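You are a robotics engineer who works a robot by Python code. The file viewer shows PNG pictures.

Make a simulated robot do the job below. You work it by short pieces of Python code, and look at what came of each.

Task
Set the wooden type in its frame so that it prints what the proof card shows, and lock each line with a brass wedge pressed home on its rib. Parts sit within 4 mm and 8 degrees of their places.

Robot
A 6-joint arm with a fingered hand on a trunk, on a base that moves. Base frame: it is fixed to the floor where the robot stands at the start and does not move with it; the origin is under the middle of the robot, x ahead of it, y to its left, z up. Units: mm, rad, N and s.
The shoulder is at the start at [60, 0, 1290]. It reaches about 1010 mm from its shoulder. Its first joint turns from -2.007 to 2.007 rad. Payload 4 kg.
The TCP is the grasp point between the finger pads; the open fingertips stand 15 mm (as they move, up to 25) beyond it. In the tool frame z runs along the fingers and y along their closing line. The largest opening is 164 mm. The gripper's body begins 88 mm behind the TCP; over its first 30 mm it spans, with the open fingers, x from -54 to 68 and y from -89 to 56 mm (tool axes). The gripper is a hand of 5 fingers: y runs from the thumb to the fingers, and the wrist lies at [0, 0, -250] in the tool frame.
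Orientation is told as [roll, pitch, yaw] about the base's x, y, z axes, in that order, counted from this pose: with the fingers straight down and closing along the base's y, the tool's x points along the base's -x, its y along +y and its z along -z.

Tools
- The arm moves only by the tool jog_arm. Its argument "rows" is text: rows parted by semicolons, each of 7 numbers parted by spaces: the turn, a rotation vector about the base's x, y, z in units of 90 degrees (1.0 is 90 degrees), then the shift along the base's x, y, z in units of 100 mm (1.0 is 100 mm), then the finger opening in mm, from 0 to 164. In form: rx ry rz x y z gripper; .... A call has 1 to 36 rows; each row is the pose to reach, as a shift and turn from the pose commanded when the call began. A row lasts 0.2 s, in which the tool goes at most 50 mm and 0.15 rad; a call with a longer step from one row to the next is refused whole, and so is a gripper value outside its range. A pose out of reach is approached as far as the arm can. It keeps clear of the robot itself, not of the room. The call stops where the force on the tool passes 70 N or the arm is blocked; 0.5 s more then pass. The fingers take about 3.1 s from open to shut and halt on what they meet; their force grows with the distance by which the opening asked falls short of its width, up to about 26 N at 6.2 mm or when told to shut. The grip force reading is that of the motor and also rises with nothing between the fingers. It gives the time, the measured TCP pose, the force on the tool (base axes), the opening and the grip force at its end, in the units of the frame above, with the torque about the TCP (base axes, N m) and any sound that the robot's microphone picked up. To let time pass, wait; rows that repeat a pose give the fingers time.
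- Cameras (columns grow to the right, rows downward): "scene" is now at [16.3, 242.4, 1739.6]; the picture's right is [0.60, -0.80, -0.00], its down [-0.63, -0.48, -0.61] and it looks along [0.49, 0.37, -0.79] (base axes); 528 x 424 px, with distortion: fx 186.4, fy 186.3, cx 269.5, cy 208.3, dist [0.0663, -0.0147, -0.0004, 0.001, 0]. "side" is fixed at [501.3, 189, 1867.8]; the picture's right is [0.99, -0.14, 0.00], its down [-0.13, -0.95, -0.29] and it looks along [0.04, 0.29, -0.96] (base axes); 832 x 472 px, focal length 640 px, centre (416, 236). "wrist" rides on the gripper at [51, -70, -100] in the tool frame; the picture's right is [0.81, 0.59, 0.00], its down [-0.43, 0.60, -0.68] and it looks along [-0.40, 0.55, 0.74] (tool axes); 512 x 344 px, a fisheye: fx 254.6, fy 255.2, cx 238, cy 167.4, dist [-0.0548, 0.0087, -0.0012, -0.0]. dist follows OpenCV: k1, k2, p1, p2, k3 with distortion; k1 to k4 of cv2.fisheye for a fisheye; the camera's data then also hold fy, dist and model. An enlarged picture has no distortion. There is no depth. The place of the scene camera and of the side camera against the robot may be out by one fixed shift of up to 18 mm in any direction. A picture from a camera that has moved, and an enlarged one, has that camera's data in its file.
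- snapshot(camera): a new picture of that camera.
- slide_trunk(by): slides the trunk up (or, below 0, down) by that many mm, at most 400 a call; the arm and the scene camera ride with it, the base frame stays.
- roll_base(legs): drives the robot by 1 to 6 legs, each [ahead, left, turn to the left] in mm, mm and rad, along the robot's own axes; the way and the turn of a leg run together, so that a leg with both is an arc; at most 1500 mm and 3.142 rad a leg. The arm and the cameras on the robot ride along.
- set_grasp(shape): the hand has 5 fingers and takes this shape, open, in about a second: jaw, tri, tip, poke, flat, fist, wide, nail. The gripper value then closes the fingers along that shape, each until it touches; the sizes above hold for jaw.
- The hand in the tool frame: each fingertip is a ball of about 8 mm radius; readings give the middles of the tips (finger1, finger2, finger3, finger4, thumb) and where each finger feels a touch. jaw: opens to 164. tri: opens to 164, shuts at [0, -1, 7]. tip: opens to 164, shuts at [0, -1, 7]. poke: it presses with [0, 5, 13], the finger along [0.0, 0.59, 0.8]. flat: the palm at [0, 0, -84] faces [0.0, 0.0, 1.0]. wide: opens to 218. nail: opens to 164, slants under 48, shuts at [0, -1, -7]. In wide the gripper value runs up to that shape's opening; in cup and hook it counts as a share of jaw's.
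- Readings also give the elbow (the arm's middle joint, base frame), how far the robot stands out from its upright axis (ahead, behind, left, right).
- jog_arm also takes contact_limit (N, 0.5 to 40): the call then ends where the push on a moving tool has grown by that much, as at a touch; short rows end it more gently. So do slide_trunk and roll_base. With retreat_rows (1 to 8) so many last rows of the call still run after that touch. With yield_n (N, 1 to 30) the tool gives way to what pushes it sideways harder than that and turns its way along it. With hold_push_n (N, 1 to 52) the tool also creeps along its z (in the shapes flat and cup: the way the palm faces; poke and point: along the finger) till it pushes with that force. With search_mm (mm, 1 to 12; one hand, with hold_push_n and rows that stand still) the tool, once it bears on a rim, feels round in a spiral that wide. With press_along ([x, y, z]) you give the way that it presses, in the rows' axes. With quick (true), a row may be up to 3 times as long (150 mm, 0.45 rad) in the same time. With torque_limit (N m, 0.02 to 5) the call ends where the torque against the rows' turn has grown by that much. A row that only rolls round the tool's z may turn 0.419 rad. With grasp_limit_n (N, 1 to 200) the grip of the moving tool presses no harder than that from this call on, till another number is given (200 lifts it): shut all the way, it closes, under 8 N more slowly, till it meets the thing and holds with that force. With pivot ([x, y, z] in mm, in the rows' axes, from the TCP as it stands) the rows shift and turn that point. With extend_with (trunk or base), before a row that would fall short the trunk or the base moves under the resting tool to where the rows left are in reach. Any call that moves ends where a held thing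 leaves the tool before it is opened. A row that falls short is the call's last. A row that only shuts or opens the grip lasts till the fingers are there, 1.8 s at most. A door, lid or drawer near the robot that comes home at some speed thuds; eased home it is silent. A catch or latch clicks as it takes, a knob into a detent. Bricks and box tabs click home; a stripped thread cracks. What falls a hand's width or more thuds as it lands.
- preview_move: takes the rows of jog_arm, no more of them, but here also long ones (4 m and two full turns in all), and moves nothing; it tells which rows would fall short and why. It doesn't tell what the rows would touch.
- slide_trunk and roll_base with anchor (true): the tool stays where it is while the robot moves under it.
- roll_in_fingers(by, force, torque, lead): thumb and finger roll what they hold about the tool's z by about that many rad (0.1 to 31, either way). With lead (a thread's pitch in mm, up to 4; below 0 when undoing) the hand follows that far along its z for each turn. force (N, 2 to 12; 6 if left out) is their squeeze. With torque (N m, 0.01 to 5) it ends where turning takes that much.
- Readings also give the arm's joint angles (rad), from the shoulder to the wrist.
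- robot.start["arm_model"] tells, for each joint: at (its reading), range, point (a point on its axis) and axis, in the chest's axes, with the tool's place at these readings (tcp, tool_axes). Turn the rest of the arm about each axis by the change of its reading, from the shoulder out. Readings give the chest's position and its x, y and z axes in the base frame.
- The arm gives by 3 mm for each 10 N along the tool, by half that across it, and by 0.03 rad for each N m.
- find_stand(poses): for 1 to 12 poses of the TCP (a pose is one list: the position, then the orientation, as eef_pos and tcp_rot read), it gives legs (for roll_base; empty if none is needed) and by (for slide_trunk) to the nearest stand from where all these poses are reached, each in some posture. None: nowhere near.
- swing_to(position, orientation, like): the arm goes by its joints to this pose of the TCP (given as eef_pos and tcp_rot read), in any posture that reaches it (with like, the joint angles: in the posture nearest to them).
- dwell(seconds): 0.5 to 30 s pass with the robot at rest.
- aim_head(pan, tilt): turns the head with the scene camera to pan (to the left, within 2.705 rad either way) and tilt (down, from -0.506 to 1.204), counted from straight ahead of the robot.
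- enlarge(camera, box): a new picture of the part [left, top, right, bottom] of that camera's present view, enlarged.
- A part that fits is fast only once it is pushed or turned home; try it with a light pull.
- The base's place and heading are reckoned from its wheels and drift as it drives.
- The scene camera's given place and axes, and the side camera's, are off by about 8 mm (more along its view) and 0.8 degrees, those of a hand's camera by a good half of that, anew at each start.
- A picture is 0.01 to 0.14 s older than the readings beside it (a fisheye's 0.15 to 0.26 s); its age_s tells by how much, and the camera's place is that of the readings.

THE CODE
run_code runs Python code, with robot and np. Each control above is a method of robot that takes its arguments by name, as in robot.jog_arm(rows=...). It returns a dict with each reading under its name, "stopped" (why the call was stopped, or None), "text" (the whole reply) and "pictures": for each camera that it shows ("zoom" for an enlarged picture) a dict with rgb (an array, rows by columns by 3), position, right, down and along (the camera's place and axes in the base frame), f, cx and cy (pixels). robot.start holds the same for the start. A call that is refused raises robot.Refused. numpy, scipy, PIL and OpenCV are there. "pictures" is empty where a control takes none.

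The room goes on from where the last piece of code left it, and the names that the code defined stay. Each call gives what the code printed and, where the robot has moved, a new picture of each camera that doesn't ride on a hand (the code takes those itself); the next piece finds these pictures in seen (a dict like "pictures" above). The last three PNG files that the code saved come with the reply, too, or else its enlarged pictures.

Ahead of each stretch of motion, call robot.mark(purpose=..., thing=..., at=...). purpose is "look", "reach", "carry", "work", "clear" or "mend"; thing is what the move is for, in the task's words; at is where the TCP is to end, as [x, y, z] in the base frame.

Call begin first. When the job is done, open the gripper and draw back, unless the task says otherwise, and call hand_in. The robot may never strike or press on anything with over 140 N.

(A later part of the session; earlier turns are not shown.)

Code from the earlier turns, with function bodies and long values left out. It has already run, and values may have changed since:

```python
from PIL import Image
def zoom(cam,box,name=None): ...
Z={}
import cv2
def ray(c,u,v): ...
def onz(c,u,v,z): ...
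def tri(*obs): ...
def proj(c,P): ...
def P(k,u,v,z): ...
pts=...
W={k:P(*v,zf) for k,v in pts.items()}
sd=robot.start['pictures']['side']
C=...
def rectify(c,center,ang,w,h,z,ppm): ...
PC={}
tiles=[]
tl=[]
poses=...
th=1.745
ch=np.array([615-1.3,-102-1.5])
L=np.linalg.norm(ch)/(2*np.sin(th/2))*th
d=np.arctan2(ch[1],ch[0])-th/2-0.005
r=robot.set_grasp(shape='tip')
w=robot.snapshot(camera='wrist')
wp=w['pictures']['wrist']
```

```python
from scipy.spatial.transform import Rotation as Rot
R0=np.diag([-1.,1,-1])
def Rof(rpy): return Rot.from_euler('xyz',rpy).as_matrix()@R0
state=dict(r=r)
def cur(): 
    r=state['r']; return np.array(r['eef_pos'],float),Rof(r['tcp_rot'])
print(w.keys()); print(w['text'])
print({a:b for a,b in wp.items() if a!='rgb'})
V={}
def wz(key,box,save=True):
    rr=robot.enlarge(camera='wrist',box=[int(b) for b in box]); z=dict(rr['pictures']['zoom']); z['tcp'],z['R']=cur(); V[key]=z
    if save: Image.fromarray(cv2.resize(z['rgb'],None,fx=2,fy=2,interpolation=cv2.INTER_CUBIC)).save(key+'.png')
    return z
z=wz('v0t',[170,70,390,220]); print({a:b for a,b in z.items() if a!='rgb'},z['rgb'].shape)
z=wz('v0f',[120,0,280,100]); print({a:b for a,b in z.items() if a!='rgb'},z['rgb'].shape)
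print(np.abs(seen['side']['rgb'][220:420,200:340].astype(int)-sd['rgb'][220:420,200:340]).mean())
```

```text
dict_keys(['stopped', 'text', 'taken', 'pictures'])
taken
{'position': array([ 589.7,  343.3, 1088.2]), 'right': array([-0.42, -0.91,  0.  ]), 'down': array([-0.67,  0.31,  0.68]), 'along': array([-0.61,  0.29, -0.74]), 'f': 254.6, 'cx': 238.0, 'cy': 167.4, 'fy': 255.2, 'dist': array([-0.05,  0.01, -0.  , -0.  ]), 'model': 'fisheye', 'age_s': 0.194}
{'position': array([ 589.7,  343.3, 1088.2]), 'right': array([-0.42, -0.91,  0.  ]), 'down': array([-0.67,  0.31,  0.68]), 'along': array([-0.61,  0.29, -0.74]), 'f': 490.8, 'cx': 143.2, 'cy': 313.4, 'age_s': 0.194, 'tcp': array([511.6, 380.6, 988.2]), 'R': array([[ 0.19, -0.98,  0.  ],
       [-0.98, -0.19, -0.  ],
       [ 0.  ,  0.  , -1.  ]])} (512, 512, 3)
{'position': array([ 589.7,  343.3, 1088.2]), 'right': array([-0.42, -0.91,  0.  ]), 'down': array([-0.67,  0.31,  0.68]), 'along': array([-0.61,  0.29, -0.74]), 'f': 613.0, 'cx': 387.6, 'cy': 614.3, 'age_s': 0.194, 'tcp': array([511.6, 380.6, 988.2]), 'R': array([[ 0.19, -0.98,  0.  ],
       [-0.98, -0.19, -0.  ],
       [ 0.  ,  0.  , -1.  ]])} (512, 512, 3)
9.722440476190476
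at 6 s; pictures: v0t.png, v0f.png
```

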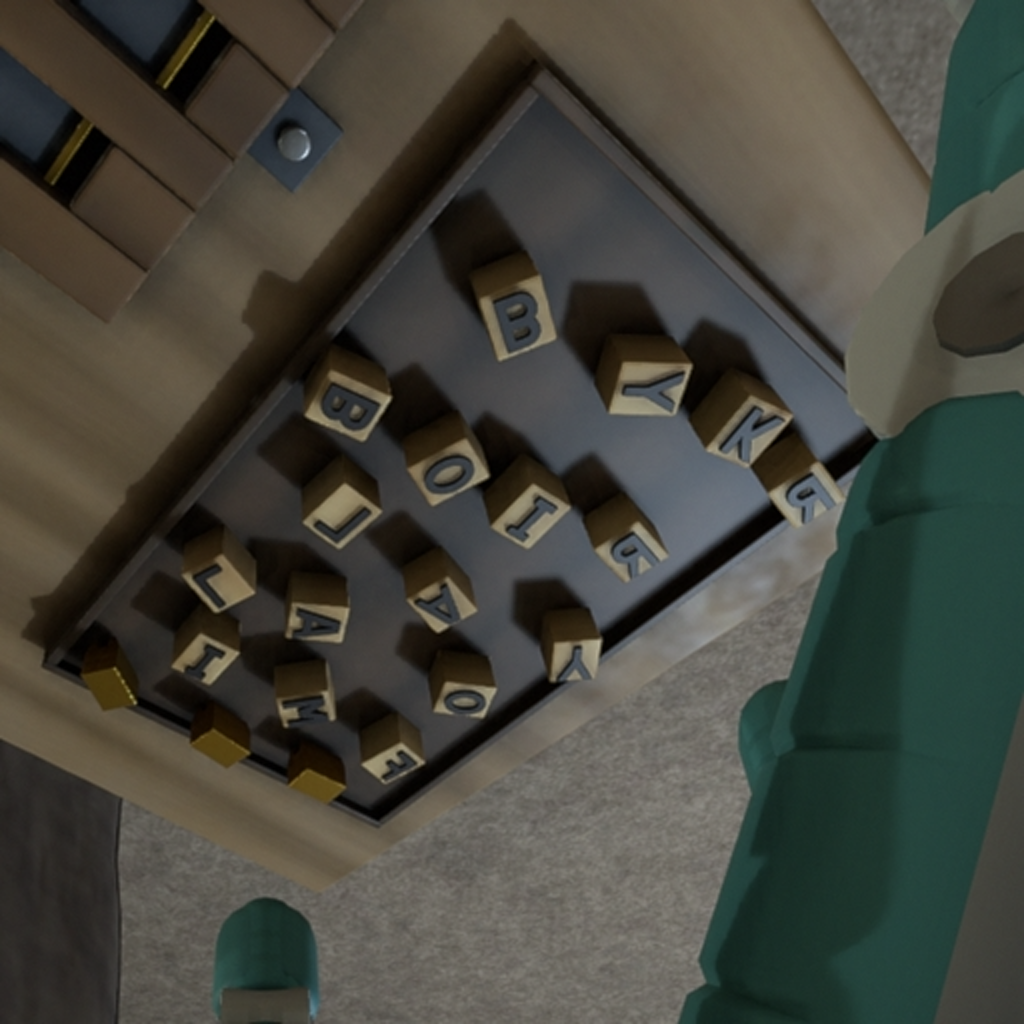

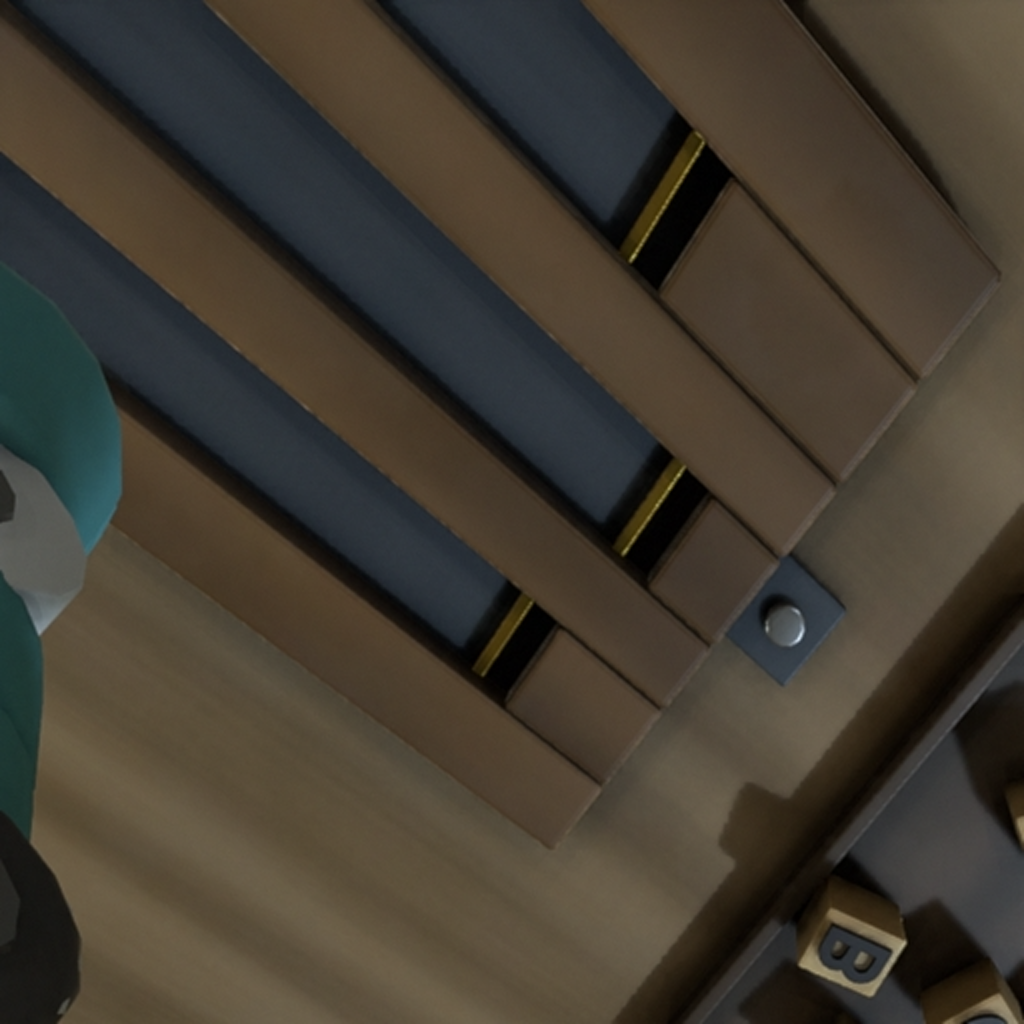

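```python
from scipy.optimize import least_squares
c0={'B2':(520,320),'Y2':(648,387),'K':(754,436),'B1':(347,411),'O2':(448,475),'I2':(529,517),'R1':(633,555),'L2':(341,519),'A2':(442,605),'L1':(220,585),'A1':(315,622),'I1':(206,660),'M':(306,709),'O1':(464,700),'F':(393,762),'Y1':(573,664)}
f0={'r1_LT':(507,708),'r1_LB':(560,627),'r2_LT':(648,583),'r2_LB':(712,497),'r3_LT':(661,294),'r3_LB':(735,178),'TL':(551,848)}
def h(p): return ((p[0]+.5)/2-.5,(p[1]+.5)/2-.5)
def res(x,pr=False):
    dx,dy,a,zt,zf_,sc_=x; Rm=np.array([[np.cos(a),-np.sin(a)],[np.sin(a),np.cos(a)]]); o=np.array([450,400.]); out=[]
    for k,p in c0.items():
        q=Rm@(PC[k][0]-o)*sc_+o+[dx,dy]; out+=list(proj(V['v0t'],[*q,zt])[0]-h(p))
    for k,p in f0.items():
        q=Rm@(W[k][:2]-o)*sc_+o+[dx,dy]; out+=list(proj(V['v0f'],[*q,zf_])[0]-h(p))
    out.append((sc_-1)*1000)
    return np.array(out)
s_=least_squares(res,[0,0,0,781,775,1]); print(s_.x,np.degrees(s_.x[2])); print(s_.fun)
print(r['text'][-200:], r['stopped'])
```

```text
[-45.96  -6.69   0.05 785.8  779.87   1.  ] 3.0887874687961068
[-1.34  0.32  1.26  1.99 -2.41 -0.2  -0.29 -1.32 -0.54  0.06  0.29  1.09 -0.81 -0.03  1.12  0.15  0.25  0.23 -0.42 -0.01  1.18  0.8  -0.59 -0.22
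 -0.   -0.52  0.33 -0.09 -0.17  0.22  1.3  -1.35 -1.71 -2.78  1.21  1.92 -0.25 -0.45  1.62  1.78 -1.85 -2.83 -0.37  0.62  2.73  1.14  0.  ]
s out: [632.0, 346.0, 308.0, 308.0]
chest position: [587.2, -120.7, 1289.9]
chest axes: [[-0.1905, 0.9817, -0.0015], [-0.9817, -0.1905, -0.0008], [-0.0011, 0.0013, 1.0]]
head pan, tilt: [0.646, 0.911] None
at 6 s; pictures: none, as the robot has not moved
```

```python
dx,dy,a_,_,_,_=s_.x; Rm=np.array([[np.cos(a_),-np.sin(a_)],[np.sin(a_),np.cos(a_)]]); o_=np.array([450,400.])
def s2r(p): return Rm@(np.array(p[:2])-o_)+o_+[dx,dy]
PR={k:(s2r(c),a+a_) for k,(c,a) in PC.items()}
WR={k:s2r(v) for k,v in W.items()}
print({k:(v[0].round(1).tolist(),round(np.degrees(v[1]),1)) for k,v in PR.items()})
state['g']=164.
LOG=[]
def wrap(a): return (a+np.pi)%(2*np.pi)-np.pi
def jog(rows,**kw):
    txt='; '.join(' '.join('%.5f'%x for x in (*(np.array(rv)/(np.pi/2)),*(np.array(d)/100)))+' %.2f'%g for rv,d,g in rows)
    r=robot.jog_arm(rows=txt,**kw); state['r']=r; state['g']=rows[-1][2]; LOG.append((txt,kw,r['text'])); return r
def brief(r=None):
    r=r or state['r']
    print('t',r['t'],'pos',r['eef_pos'],'rot',r['tcp_rot'],'yawdeg %.2f'%np.degrees(r['tcp_rot'][2]),'F',r['force'],'w',r['width'],'gf',r['gripper_force'],'J6',r['joint angles'][-1],'stop',r['stopped'])
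    extra=[l for l in r['text'].split('\n') if l.split(':')[0] not in ('t','eef_pos','tcp_rot','force','wrist_torque','width','gripper_force','shape','joint angles','elbow','trunk travel left (down, up)','robot x, y, heading','stands out','chest position','chest axes','head pan, tilt')]
    print('   ',' | '.join(extra))
def yaw_turn(pos,yaw):
    # turn about z that keeps the last joint inside its range
    r=state['r']; p0=np.array(r['eef_pos']); ch=np.array(r['chest position']); ax0=np.array(r['chest axes'][0]); sh=ch+60*ax0
    az0=np.arctan2(*(p0-sh)[[1,0]]); az1=np.arctan2(*(np.array(pos)-sh)[[1,0]])
    j0=r['joint angles'][-1]; d=wrap(yaw-r['tcp_rot'][2]); j1=j0+wrap(az1-az0)-d
    j1w=wrap(j1); d-=(j1w-j1); return d,j1w
def path_rows(way,dyaw,g,vmax=42,wmax=0.135,nmin=3,turn=(0,1),gspan=(0,1),level=True,g0=None):
    # way: function s in [0,1] -> position; eased timing
    p0,Rc=cur(); g0=state['g'] if g0 is None else g0
    rp=state['r']['tcp_rot']; lev=(Rot.from_euler('z',rp[2])*Rot.from_euler('xyz',rp).inv()).as_rotvec() if level else np.zeros(3)
    def ease(t,a=0.2):
        v=1/(1-a)
        return np.where(t<a,v*t*t/(2*a),np.where(t>1-a,1-v*(1-t)**2/(2*a),v*(t-a/2)))
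    for n in range(nmin,37):
        s=ease(np.arange(n+1)/n); Pp=np.array([way(x) for x in s]); ts=np.clip((s-turn[0])/(turn[1]-turn[0]),0,1)
        if np.linalg.norm(np.diff(Pp,axis=0),axis=1).max()<=vmax and np.abs(np.diff(ts*dyaw)).max()<=wmax: break
    gs=np.clip((s-gspan[0])/(gspan[1]-gspan[0]),0,1); rows=[]
    for i in range(1,n+1):
        rv=(Rot.from_euler('z',ts[i]*dyaw)*Rot.from_rotvec(lev*s[i])).as_rotvec()
        if abs(ts[i]*dyaw)>np.pi and np.sign(rv[2])!=np.sign(dyaw): 
            nr=np.linalg.norm(rv); rv=rv/nr*(nr-2*np.pi)
        rows.append((rv,Pp[i]-p0,g0+(g-g0)*gs[i]))
    return rows
def goto(pos,yaw=None,g=None,vmax=42,nmin=3,gspan=(0,1),**kw):
    p0,_=cur(); pos=np.array(pos,float); g=state['g'] if g is None else g
    d=0 if yaw is None else yaw_turn(pos,yaw)[0]
    return jog(path_rows(lambda s:p0+(pos-p0)*s,d,g,vmax=vmax,nmin=nmin,gspan=gspan),**kw)
def snap(key):
    z=dict(robot.snapshot(camera='wrist')['pictures']['wrist']); z['tcp'],z['R']=cur(); z['tips']=state['r']['fingertips']; V[key]=z
    Image.fromarray(cv2.resize(z['rgb'],None,fx=2,fy=2,interpolation=cv2.INTER_CUBIC)).save(key+'.png'); return z
cF,aF=PR['F']; yF=aF-np.pi/2
robot.mark(purpose='reach',thing='type F',at=[*cF,790])
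p0,_=cur(); tgt=np.array([*cF,850]); d,j=yaw_turn(tgt,yF); print(np.degrees(d),j)
mid=p0+(tgt-p0)*0.55
brief(goto(mid,state['r']['tcp_rot'][2]+0.55*d,g=40,nmin=10,gspan=(0,0.9)))
snap('v1');
```

```text
{'I1': ([336.1, 500.5], np.float64(119.8)), 'L1': ([370.6, 475.4], np.float64(-176.2)), 'M': ([289.7, 473.6], np.float64(-101.9)), 'A1': ([334.7, 448.1], np.float64(-124.6)), 'F': ([237.2, 451.7], np.float64(-75.5)), 'O1': ([264.4, 406.9], np.float64(52.8)), 'A2': ([322.1, 397.6], np.float64(-168.2)), 'L2': ([379.5, 417.5], np.float64(-69.6)), 'B1': ([422.9, 398.1], np.float64(36.9)), 'O2': ([381.9, 375.4], np.float64(97.3)), 'I2': ([349.6, 353.4], np.float64(121.9)), 'Y1': ([267.3, 355.9], np.float64(161.1)), 'B2': ([429.0, 335.4], np.float64(178.4)), 'R1': ([315.8, 321.9], np.float64(17.4)), 'Y2': ([384.9, 301.1], np.float64(-116.0)), 'K': ([352.3, 272.9], np.float64(131.5)), 'R2': ([314.4, 256.2], np.float64(18.7)), 'W1': ([237.0, 490.3], np.float64(-150.5)), 'W2': ([282.5, 520.4], np.float64(-159.4)), 'W3': ([339.2, 546.7], np.float64(172.2))}
93.44923954844494 -2.808131176083305
t 8.0 pos [361.5, 419.7, 913.0] rot [0.002, -0.001, 2.657] yawdeg 152.23 F [-0.1, -0.3, 1.0] w 49.1 gf 3.4 J6 -2.248 stop None
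    fingertips: [[112.8, -36.3, -11.0], [17.6, 23.8, 6.7], [-18.1, 24.1, 7.7], [-113.2, -35.9, -11.8], [-0.3, -35.9, 6.7]] | joints allow a turn about the tool's z of: [5.236, -0.698]
at 8 s; pictures: scene, side, v1.png
```

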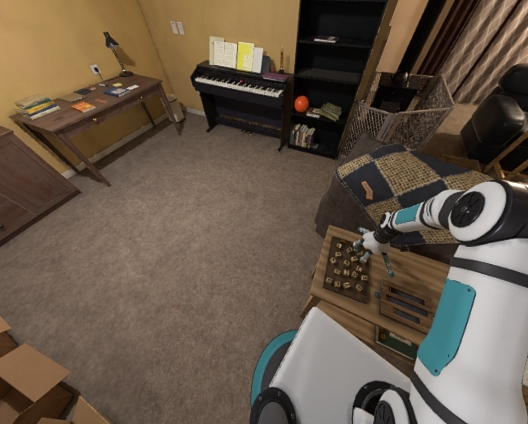

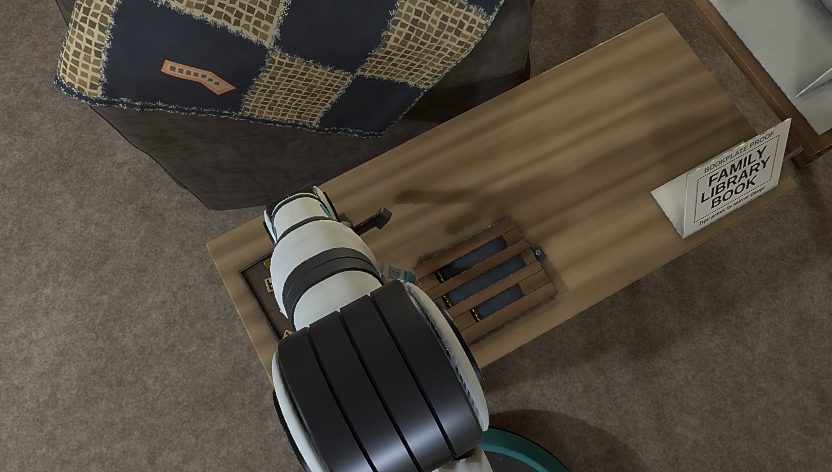

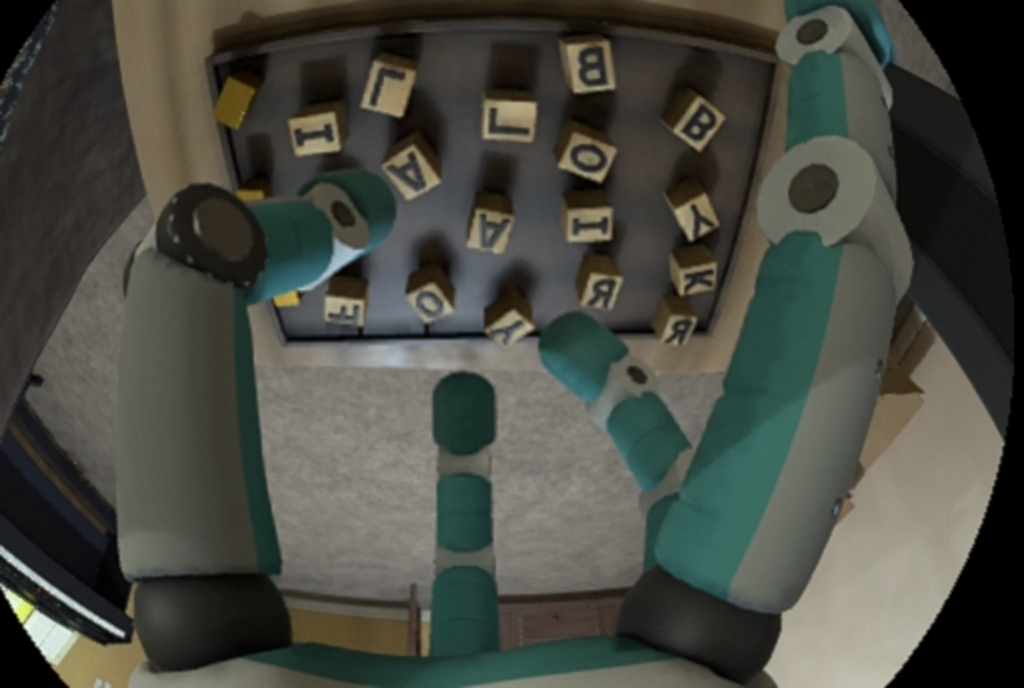

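```python
wz('v1a',[100,15,260,175]); wz('v1b',[230,15,390,175]);
# glyph templates from the side camera (letter top plane)
TPL={}
tl=[]
for k in C:
    if k[0]=='W': continue
    c,a=PC[k]; t=rectify(Z[C[k][0]],c,a-np.pi/2,24,28,780,8).astype(float)
    m=((t[...,2]+2)/(t[...,0]+2)); tl.append(np.hstack([t.astype(np.uint8),np.repeat((np.clip((m-0.5)/0.6,0,1)*255).astype(np.uint8)[...,None],3,2)]))
tl.append(tl[0]*0)
Image.fromarray(np.vstack([np.hstack(tl[i:i+3]) for i in range(0,18,3)])).save('tpl.png')
```

```text
at 8 s; pictures: v1a.png, v1b.png, tpl.png
```

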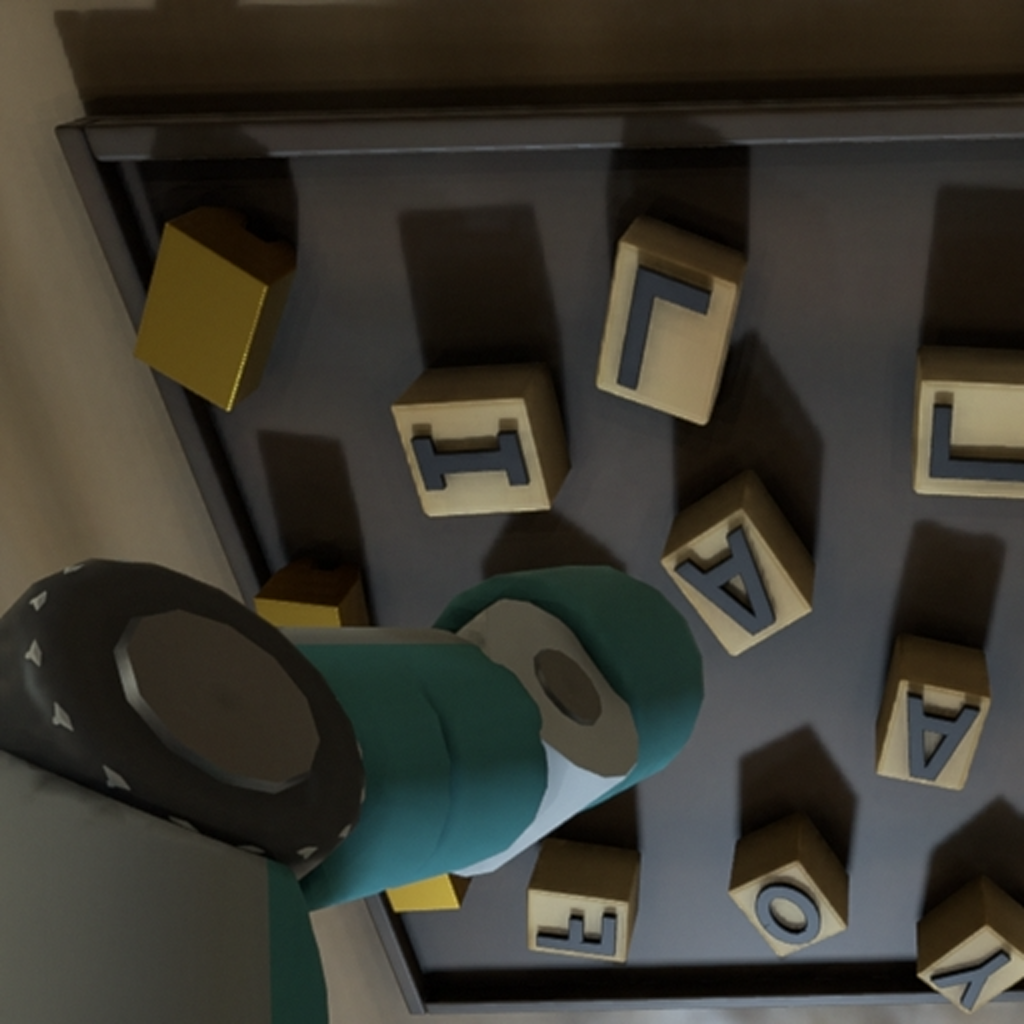

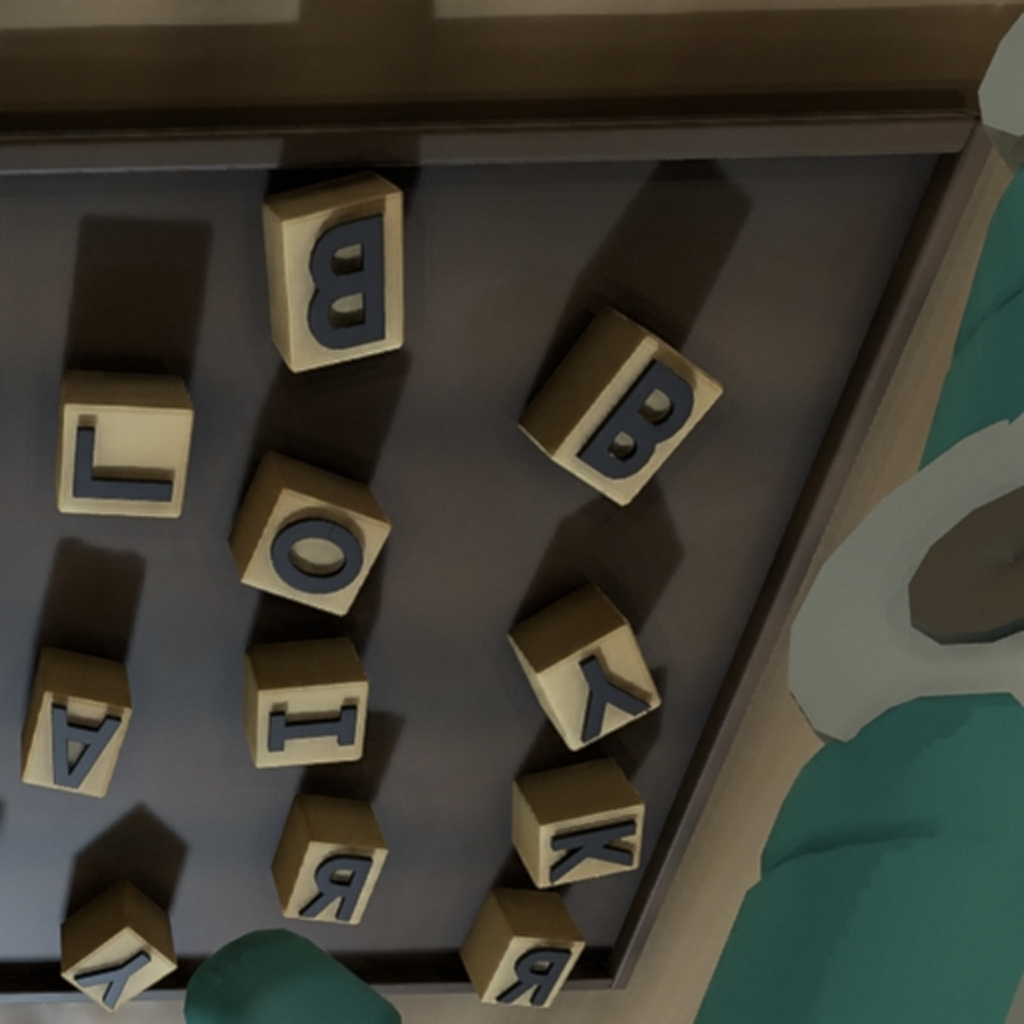

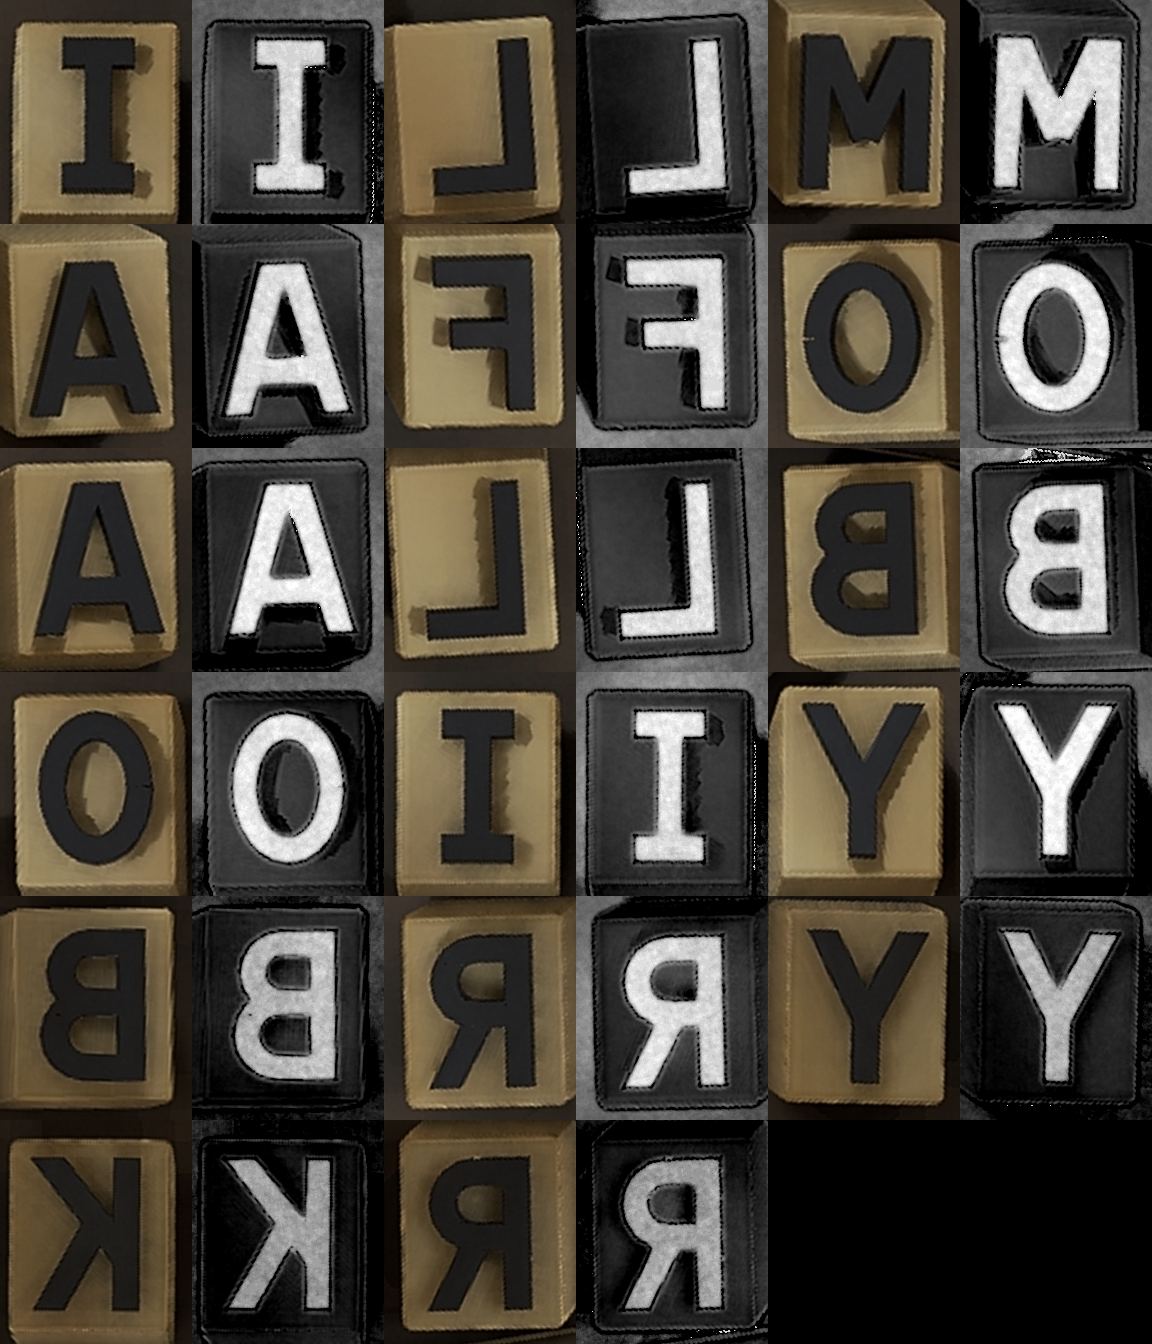

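```python
from scipy import ndimage as ndi
from scipy.optimize import minimize
PPM=8
def ratio(t):
    t=t.astype(np.float32); return (t[...,2]+2)/(t[...,0]+2)
def gmask(c,pos,a,z):
    t=rectify(c,pos,a-np.pi/2,24,28,z,PPM); m=ratio(cv2.GaussianBlur(t,(0,0),0.8))
    inner=m[28:-28,28:-28]; hi=np.percentile(inner,92); lo=np.percentile(inner,25)
    b=(m>(hi+lo)/2+0.05*(hi-lo)); b=ndi.binary_opening(b,iterations=2); lab,n=ndi.label(b)
    cnt=np.bincount(lab[40:-40,40:-40].ravel(),minlength=n+1); cnt[0]=0
    return lab==cnt.argmax()
TPL={}
for k in ['I2','L2','M','A2','F','O2','B1','Y1','R1','K']:
    c,a=PC[k]; c=c.copy(); cam=Z[C[k][0]]
    for it in range(3):
        b=gmask(cam,c,a,780); ys,xs=np.nonzero(b)
        if k[0] in 'LFBRK':
            yy=np.arange(ys.min()+10,ys.max()-10); xx=[np.nonzero(b[y])[0].max() for y in yy]; sl=np.polyfit(yy,xx,1)[0]
        else:
            yy=np.arange(ys.min()+4,ys.max()-4); xx=[(np.nonzero(b[y])[0].max()+np.nonzero(b[y])[0].min())/2 for y in yy]; sl=np.polyfit(yy,xx,1)[0]
            if k[0]=='O':
                cov=np.cov(xs,ys); sl=0.5*np.arctan2(2*cov[0,1],cov[1,1]-cov[0,0])
        ox=((xs.min()+xs.max()+1)/2-96)/PPM; oy=-((ys.min()+ys.max()+1)/2-112)/PPM
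        c=c+ox*np.array([np.sin(a),-np.cos(a)])+oy*np.array([np.cos(a),np.sin(a)]); a+=np.arctan(sl)
    b=gmask(cam,c,a,780); ys,xs=np.nonzero(b); TPL[k[0]]=b.astype(np.float32)
    print(k,c-PC[k][0],np.degrees(a-PC[k][1]),(xs.max()-xs.min()+1)/PPM,(ys.max()-ys.min()+1)/PPM)
def fitglyph(cam,L,pos,a,z,search=6,arange=10,show=None):
    T=TPL[L]; Tb=cv2.GaussianBlur(T,(0,0),2.0); msk=ndi.binary_dilation(T>0.5,iterations=10)
    pos=np.array(pos[:2],float)
    def feat(t):
        t=cv2.GaussianBlur(t,(0,0),1.2); return np.clip(ratio(t),0.3,1.5)
    if search>0:
        best=None
        for da in np.radians(np.arange(-arange,arange+0.1,4)) if arange>0 else [0]:
            f=feat(rectify(cam,pos,a+da-np.pi/2,24+2*search,28+2*search,z,PPM/2))
            T2=cv2.resize(Tb,None,fx=.5,fy=.5,interpolation=cv2.INTER_AREA); m2=cv2.resize(msk.astype(np.float32),None,fx=.5,fy=.5,interpolation=cv2.INTER_NEAREST)
            rs=np.nan_to_num(cv2.matchTemplate(f,T2,cv2.TM_CCOEFF_NORMED,mask=m2),nan=0,posinf=0,neginf=0); _,mx,_,loc=cv2.minMaxLoc(rs)
            if best is None or mx>best[0]: best=(mx,a+da,loc[0]/(PPM/2)-search,-(loc[1]/(PPM/2)-search))
        _,a,ox,oy=best; pos=pos+ox*np.array([np.sin(a),-np.cos(a)])+oy*np.array([np.cos(a),np.sin(a)])
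    f=feat(rectify(cam,pos,a-np.pi/2,30,34,z,PPM)); ys,xs=np.nonzero(msk[::2,::2]); ys*=2; xs*=2; tv=Tb[ys,xs]; tv=(tv-tv.mean())/tv.std()
    X=(xs+.5)/PPM-12; Y=14-(ys+.5)/PPM
    def rs(p):
        c_,s2=np.cos(p[2]/10)*(1+p[3]/10),np.sin(p[2]/10)*(1+p[3]/10); x=c_*X-s2*Y+p[0]; y=s2*X+c_*Y+p[1]
        v=ndi.map_coordinates(f,[(17-y)*PPM-.5,(x+15)*PPM-.5],order=1,mode='nearest'); v=(v-v.mean())/(v.std()+1e-6); return v-tv
    o=least_squares(rs,[0,0,0,0],diff_step=None,jac='3-point',loss='soft_l1',f_scale=0.7,x_scale=1.0); p=o.x
    sc_=1-0.5*np.mean(rs(p)**2)
    pos=pos+p[0]*np.array([np.sin(a),-np.cos(a)])+p[1]*np.array([np.cos(a),np.sin(a)]); a=a+p[2]/10
    if show is not None:
        t=np.clip(rectify(cam,pos,a-np.pi/2,32,36,z,5)*1.4,0,255).astype(np.uint8)
        cs,_=cv2.findContours((T>0.5).astype(np.uint8),cv2.RETR_LIST,cv2.CHAIN_APPROX_NONE)
        for cc in cs: cv2.polylines(t,[((cc[:,0]+.5-[96,112])*5/PPM*(1+p[3]/10)+[79.5,89.5]).round().astype(np.int32)],True,(255,0,0),1)
        show.append(t)
    return pos,a,1+p[3]/10,sc_
def montage(tl,name,n=6):
    tl=list(tl)
    while len(tl)%n: tl.append(tl[0]*0)
    Image.fromarray(np.vstack([np.hstack(tl[i:i+n]) for i in range(0,len(tl),n)])).save(name)
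LET=[k for k in C if k[0]!='W']
OBS=[]  # (view, piece, pixel points of glyph points)
GP=np.array([[0,7.],[0,-7.]])
def gpts(pos,a,z,s=1): return np.array([[*(pos+s*g[0]*np.array([np.sin(a),-np.cos(a)])+s*g[1]*np.array([np.cos(a),np.sin(a)])),z] for g in GP])
SO={}
for k in LET:
    cam=Z[C[k][0]]; p,a,s1,q=fitglyph(cam,k[0],*PC[k],780,search=2,arange=4); SO[k]=(cam,proj(cam,gpts(p,a,780,s1))); PC[k]=(p,a)
    PR[k]=(s2r(p),a+a_)
tl=[]
def inview(cam,P3,m=12):
    uv=proj(cam,P3); H,Wd=cam['rgb'].shape[:2]; return np.all((uv>m)&(uv<[Wd-m,H-m]))
for vk,ks in [('v0t',[k for k in LET if k!='R2']),('v1a',['I1','L1','A1','A2','F','O1']),('v1b',['L2','B1','B2','O2','I2','A2','Y2','K','R1','R2','Y1'])]:
    for k in ks:
        p,a,s1,q=fitglyph(V[vk],k[0],*PR[k],786,search=7,arange=4,show=tl)
        print(vk,k,p-PR[k][0],round(np.degrees(a-PR[k][1]),1),round(s1,3),round(q,2))
        if q>0.8: OBS.append((vk,k,proj(V[vk],gpts(p,a,786,s1))))
montage(tl,'fits.png',7)
```

```text
I2 [-0.1  -0.34] -0.2521818406071247 8.5 18.5
L2 [0.83 0.28] 3.0596494502321576 11.75 18.625
M [-0.13  0.23] -1.3903064434383827 15.5 18.5
A2 [-0.22  0.22] 1.4283222436262328 15.0 18.5
F [-0.44 -0.35] 1.1769866579463537 11.875 18.5
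O2 [ 0.1  -0.49] 0.9658929404873414 13.625 18.375
B1 [-0.04  0.05] 2.116968834961375 12.625 18.5
Y1 [-0.51  0.07] -0.28487953493099083 14.0 18.625
R1 [-0.43 -0.37] 1.4792351998090179 12.125 18.5
K [-0.68 -0.86] -0.5488185923454092 12.5 18.5
v0t I1 [-1.69  1.38] 2.7 1.001 0.75
v0t L1 [-0.49  0.94] -0.6 0.913 0.86
v0t M [-2.09  1.4 ] 2.2 1.017 0.62
v0t A1 [-0.94  0.44] 0.8 0.92 0.82
v0t F [-2.15  0.32] 2.0 0.886 0.7
v0t O1 [-1.06  0.47] -0.3 0.956 0.88
v0t A2 [-0.7   0.13] -0.1 0.913 0.88
v0t L2 [-0.8  0.2] 0.5 0.944 0.92
v0t B1 [-0.17 -0.32] 0.2 0.96 0.94
v0t O2 [-0.07 -0.14] 0.5 0.972 0.94
v0t I2 [ 0.08 -0.11] 0.5 0.983 0.92
v0t Y1 [-0.48  0.36] 0.2 0.978 0.89
v0t B2 [ 0.14 -0.29] 0.1 0.963 0.91
v0t R1 [0.39 0.1 ] -0.4 0.965 0.78
v0t Y2 [0.46 0.03] -0.2 0.972 0.91
v0t K [0.64 0.49] 1.2 1.029 0.75
v1a I1 [-3.86 -8.62] 0.3 1.012 0.93
v1a L1 [-3.48 -8.77] -0.2 1.009 0.96
v1a A1 [-3.71 -8.88] 0.2 1.016 0.93
v1a A2 [-3.67 -8.91] -0.3 0.998 0.88
v1a F [-5.06 -8.58] 0.7 1.025 0.83
v1a O1 [-4.48 -8.98] -1.8 1.019 0.8
v1b L2 [-3.31 -8.8 ] 0.2 1.003 0.93
v1b B1 [-3.19 -8.61] 0.0 0.998 0.95
v1b B2 [-3.13 -8.15] 0.4 0.993 0.92
v1b O2 [-3.16 -8.61] -0.7 0.996 0.93
v1b I2 [-3.2  -8.68] 0.1 0.996 0.89
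v1b A2 [-3.52 -8.84] -0.0 1.004 0.89
v1b Y2 [-3.05 -8.05] 0.1 0.979 0.94
v1b K [-2.98 -8.16] 0.5 1.006 0.84
v1b R1 [-3.38 -8.72] 0.0 1.001 0.87
v1b R2 [-3.15 -8.32] 1.0 0.973 0.83
v1b Y1 [-7.96 -4.11] -9.7 0.767 0.33
at 8 s; pictures: fits.png
```

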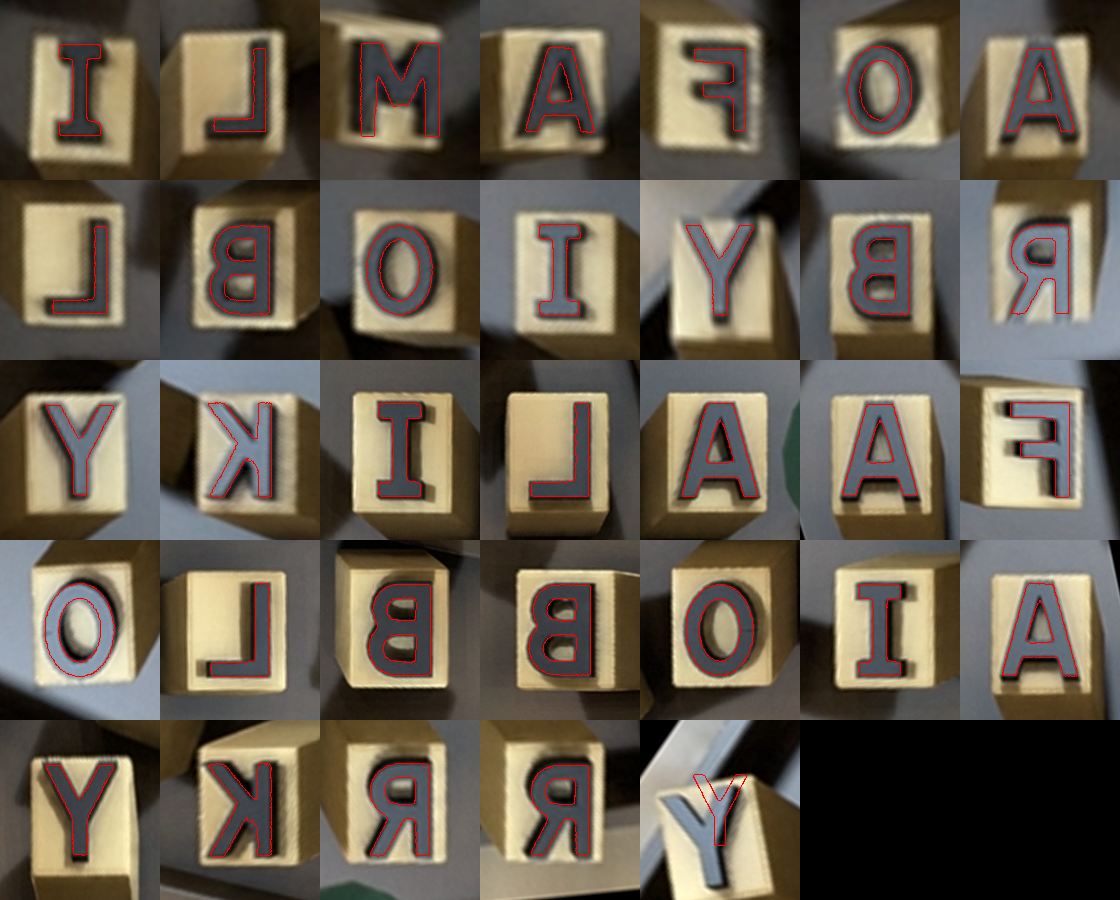

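```python
HE=np.zeros(6)   # correction of the wrist camera in the tool frame: rotvec, shift
def corr(z,he=None,dp=None):
    he=HE if he is None else he
    R=z['R']; Rw=R@Rot.from_rotvec(he[:3]).as_matrix()@R.T; c=dict(z)
    for k in ('right','down','along'): c[k]=Rw@np.array(z[k])
    c['position']=np.array(z['position'])+R@he[3:]
    if dp is not None:
        Rp=Rot.from_rotvec(dp[:3]).as_matrix()
        for k in ('right','down','along'): c[k]=Rp@c[k]
        c['position']=z['tcp']+Rp@(c['position']-z['tcp'])+dp[3:]
    return c
SIDE=np.zeros(6)
def scorr(z,sp=None):
    sp=SIDE if sp is None else sp
    Rw=Rot.from_rotvec(sp[:3]).as_matrix(); c=dict(z)
    for k in ('right','down','along'): c[k]=Rw@np.array(z[k])
    c['position']=np.array(z['position'])+sp[3:]; return c
ZL=786.
def stop_id(vk): return tuple(V[vk]['tcp'].round(1))
def BA(verbose=True):
    global HE,SIDE,ZL
    stops=sorted({stop_id(o[0]) for o in OBS}); n=len(LET)
    def unpack(x): return x[:6]*[1e-3,1e-3,1e-3,1,1,1],x[6:12]*[1e-3,1e-3,1e-3,1,1,1],x[12],x[13:13+3*n].reshape(n,3),x[13+3*n:].reshape(-1,6)*[1e-3,1e-3,1e-3,1,1,1]
    def rs(x):
        he,sp,zl,pp,dps=unpack(x); out=[he[:3]/0.008,he[3:]/5,sp[:2]/0.015,[sp[5]/20]]; cams={}
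        for d in dps: out+= [d[:3]/0.001,d[3:]/0.35]
        for i,k in enumerate(LET):
            cam,uv=SO[k]; out.append((proj(scorr(cam,sp),gpts(pp[i,:2],pp[i,2],zl))-uv).ravel()/0.7)
        for vk,k,uv in OBS:
            if vk not in cams: cams[vk]=corr(V[vk],he,dps[stops.index(stop_id(vk))])
            i=LET.index(k); cam=cams[vk]; G=gpts(pp[i,:2],pp[i,2],zl); dist=(G[0]-cam['position'])@cam['along']
            e=(proj(cam,G)-uv)*dist/cam['f']; sg=0.12+dist*0.0006
            out+= [e.mean(0)/sg,(e[0]-e[1])/(sg*3)]
        return np.concatenate(out)
    x0=np.concatenate([HE*[1e3,1e3,1e3,1,1,1],SIDE*[1e3,1e3,1e3,1,1,1],[ZL],np.array([[*PR[k][0],PR[k][1]] for k in LET]).ravel(),np.zeros(6*len(stops))])
    o=least_squares(rs,x0,loss='soft_l1',f_scale=2); HE,SIDE,ZL,pp,dps=unpack(o.x)
    cov=np.linalg.inv(o.jac.T@o.jac); sdv=np.sqrt(np.diag(cov))
    for i,k in enumerate(LET): PR[k]=(pp[i,:2].copy(),pp[i,2])
    if verbose:
        print('HE',o.x[:6],'sd',sdv[:6]); print('SIDE',o.x[6:12]); print('ZL',ZL,'sd',sdv[12],'xy sd',sdv[13:15],'rms',np.sqrt(np.mean(o.fun**2)))
        print('stops',(dps*[1e3,1e3,1e3,1,1,1]).round(2).tolist())
    return o
SIDE=np.array([0,0,a_,*(s2r([501.3,189])-[501.3,189]),5])
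o=BA()
for k in ('W1','W2','W3'):
    im,q=C[k]; Q=np.array([onz(scorr(Z[im]),*p,ZL-2)[:2] for p in q]); PR[k]=(Q.mean(0),PC[k][1]+SIDE[2])
def rect_dist(p,c,a,hw,hh):
    d=np.array(p)-c; x=abs(d@[np.sin(a),-np.cos(a)])-hw; y=abs(d@[np.cos(a),np.sin(a)])-hh
    return np.hypot(max(x,0),max(y,0))+min(max(x,y),0)
def clearance(k,opt,present,flip=False,r=23.7,e=2.5):
    c,a=PR[k]; a=a+(np.pi if flip else 0); ex=np.array([np.sin(a),-np.cos(a)]); ey=np.array([np.cos(a),np.sin(a)]); hc=c-(6.5-e)*ex
    out=[]
    for ang in ([-72,72,144] if opt=='A' else [72,-72,-144]):
        dv=np.cos(np.radians(ang))*ex+np.sin(np.radians(ang))*ey
        out.append(min([(min(rect_dist(hc+dv*(r+s),*PR[j],8 if j[0]=='W' else 10,12) for s in (0,3))-8.5,j) for j in present if j!=k] or [(99,'')]))
    return min(out)
for k in PR:
    c,a=PR[k]; az=np.arctan2(c[1]+62,c[0]-576)
    print(k,c,round(np.degrees(a),1),[(opt,round(clearance(k,opt,PR)[0],1),clearance(k,opt,PR)[1],round(np.degrees(wrap(az-(a-np.pi/2+np.radians(ps))-np.pi/2)))) for opt,ps in (('A',18),('B',162))])
```

```text
HE [-1.2  12.31 -3.19  5.   -5.11  0.39] sd [2.38 2.73 7.87 1.94 1.35 4.87]
SIDE [ -1.02   8.32  56.73 -18.89 -10.85   6.43]
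ZL 784.8783763671865 sd 5.030521917335696 xy sd [2.1 1.3] rms 0.2967434935060323
stops [[-0.1, -0.08, -0.49, 0.0, 0.04, 0.02], [-0.01, -0.01, 0.54, -0.0, -0.04, -0.02]]
I1 [342.03 492.03] 119.8 [('A', np.float64(-2.6), 'L1', -25), ('B', np.float64(-2.6), 'L1', -169)]
L1 [376.92 467.37] -172.8 [('A', np.float64(1.4), 'A1', -95), ('B', np.float64(4.6), 'I1', 121)]
M [294.96 465.41] -103.2 [('A', np.float64(4.7), 'A1', -157), ('B', np.float64(6.1), 'I1', 59)]
A1 [340.85 439.74] -122.5 [('A', np.float64(5.8), 'L1', -140), ('B', np.float64(5.8), 'L1', 76)]
F [242.01 442.92] -74.1 [('A', np.float64(-3.0), 'W1', 180), ('B', np.float64(-3.0), 'W1', 36)]
O1 [269.62 398.31] 54.1 [('A', np.float64(0.2), 'F', 52), ('B', np.float64(7.3), 'Y1', -92)]
A2 [327.67 389.22] -166.8 [('A', np.float64(14.0), 'O1', -92), ('B', np.float64(2.9), 'I2', 124)]
L2 [386.19 409.44] -66.3 [('A', np.float64(-3.3), 'O2', 160), ('B', np.float64(-3.3), 'O2', 16)]
B1 [428.86 389.73] 39.1 [('A', np.float64(5.7), 'O2', 51), ('B', np.float64(-5.8), 'L2', -93)]
O2 [388.01 366.41] 98.4 [('A', np.float64(-3.7), 'L2', -3), ('B', np.float64(-9.0), 'I2', -147)]
I2 [355.5  344.45] 121.9 [('A', np.float64(6.1), 'A2', -21), ('B', np.float64(0.6), 'R1', -165)]
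Y1 [272.39 347.3 ] 160.9 [('A', np.float64(17.7), 'R1', -52), ('B', np.float64(17.7), 'R1', 164)]
B2 [434.94 326.6 ] 178.6 [('A', np.float64(5.2), 'Y2', -87), ('B', np.float64(18.0), 'O2', 129)]
R1 [321.37 312.83] 18.9 [('A', np.float64(5.1), 'I2', 87), ('B', np.float64(5.1), 'I2', -57)]
Y2 [390.85 292.49] -117.3 [('A', np.float64(0.4), 'K', -143), ('B', np.float64(0.4), 'K', 73)]
K [357.95 263.22] 131.1 [('A', np.float64(-9.1), 'R2', -25), ('B', np.float64(6.9), 'R2', -169)]
R2 [320.23 247.13] 19.8 [('A', np.float64(-1.6), 'K', 92), ('B', np.float64(-1.6), 'K', -52)]
W1 [241.75 482.52] -150.3 [('A', np.float64(-11.0), 'F', -106), ('B', np.float64(8.3), 'M', 110)]
W2 [287.43 512.72] -159.2 [('A', np.float64(-1.3), 'M', -102), ('B', np.float64(8.0), 'I1', 114)]
W3 [344.36 539.16] 172.4 [('A', np.float64(8.4), 'I1', -79), ('B', np.float64(3.8), 'I1', 137)]
at 8 s; pictures: none, as the robot has not moved
```

```python
def Wv(k,u,v): return (corr(V[k]),*h((u,v)))
def Sv(k,u,v): return (scorr(Z[k] if isinstance(k,str) else k),u,v)
for a,b in [((168,222),(511,48)),((266,286),(506,100)),((228,410),(422,96)),((135,356),(428,45))]: print('W3',tri(Wv('v1a',*a),Sv('a',*b)))
print('L1 face',tri(Wv('v1a',597,385),Sv('a',541,270)),tri(Wv('v1a',707,424),Sv('a',547,333)))
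print('I1 face',tri(Wv('v1a',391,406),Sv('a',472,174)),tri(Wv('v1a',427,516),Sv('a',417,211)))
print('tray corner',tri(Wv('v1a',56,126),Sv('a',520,3)), tri(Wv('v1a',56,126),Wv('v0t',44,664)))
print('tray corner2', tri(Wv('v1b',976,121),Wv('v0t',533,80)))
for k,p in f0.items(): print(k,tri(Wv('v0f',*p),Sv(*pts[k])))
print('screw',tri(Wv('v0f',786,625),Sv('d',104,377)))
print('plate',tri(Wv('v0f',845,608),Sv('d',96,431)),tri(Wv('v0f',784,684),Sv('d',57,357)))
print('rib2',tri(Wv('v0f',620,553),Sv('d',210,271)),tri(Wv('v0f',682,464),Sv('d',250,340)))
# vertical edge heights
def vheight(cam,top,bot,zt):
    p=onz(cam,*top,zt); zs=np.arange(740,zt,0.1); uv=proj(cam,np.array([[p[0],p[1],z] for z in zs])); i=np.argmin(np.linalg.norm(uv-bot,axis=1)); return zs[i],np.linalg.norm(uv[i]-bot)
print(vheight(corr(V['v1a']),h((526,396)),h((545,364)),783),vheight(corr(V['v1b']),h((662,340)),h((610,307)),783),vheight(corr(V['v1b']),h((577,660)),h((548,609)),783))
zz=wz('v1c',[100,30,160,90]); zz=wz('v1d',[130,110,210,180])
```

```text
W3 (array([358.27, 544.21, 786.11]), [0.36675038809326627, 0.3667503880933987])
W3 (array([356.25, 528.07, 787.5 ]), [0.10685020195599951, 0.10685020195589842])
W3 (array([330.65, 533.01, 782.61]), [0.1211252238137357, 0.12112522381373136])
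W3 (array([333.11, 548.49, 783.11]), [0.12704944794749642, 0.12704944794745193])
L1 face (array([364.06, 475.56, 783.53]), [0.3801178629423103, 0.38011786294223004]) (array([365.36, 456.26, 781.96]), [1.103392207845897, 1.1033922078458915])
I1 face (array([344.73, 507.  , 783.71]), [0.006911982461529803, 0.006911982461481063]) (array([328.01, 496.95, 784.03]), [0.12033219899335643, 0.12033219899317164])
tray corner (array([361.13, 562.48, 778.28]), [1.159348488971703, 1.1593484889717203]) (array([356.74, 568.71, 765.88]), [0.5406551297301576, 0.5406551297303457])
tray corner2 (array([496.47, 301.97, 767.4 ]), [0.2767108104188366, 0.27671081041865997])
r1_LT (array([525.76, 439.73, 783.2 ]), [0.28734736783543097, 0.2873473678356512])
r1_LB (array([534.28, 420.29, 774.79]), [0.1200892860621615, 0.12008928606187019])
r2_LT (array([534.81, 395.87, 779.67]), [0.06776495260179087, 0.06776495260157554])
r2_LB (array([543.22, 375.27, 774.59]), [0.14957992016541707, 0.1495799201654411])
r3_LT (array([580.58, 367.22, 784.97]), [0.3252843413443398, 0.3252843413441632])
r3_LB (array([589.76, 346.79, 778.12]), [0.03410028999364601, 0.034100289993708774])
TL (array([487.92, 451.06, 775.34]), [0.5124657528298059, 0.5124657528298602])
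screw (array([508.87, 372.89, 763.63]), [0.2651889514632519, 0.26518895146326527])
plate (array([505.21, 358.19, 759.47]), [0.01305545874774448, 0.013055458747760242]) (array([495.72, 379.8 , 761.89]), [0.689714426839737, 0.6897144268398034])
rib2 (array([542.07, 399.68, 774.8 ]), [0.07553674182669695, 0.07553674182656701]) (array([551.72, 378.45, 775.14]), [0.003698980709769467, 0.0036989807098956745])
(np.float64(764.5000000000056), np.float64(1.3106383609046885)) (np.float64(758.2000000000041), np.float64(0.1434117054516337)) (np.float64(760.1000000000046), np.float64(3.8588417961040613))
at 8 s; pictures: v1c.png, v1d.png
```

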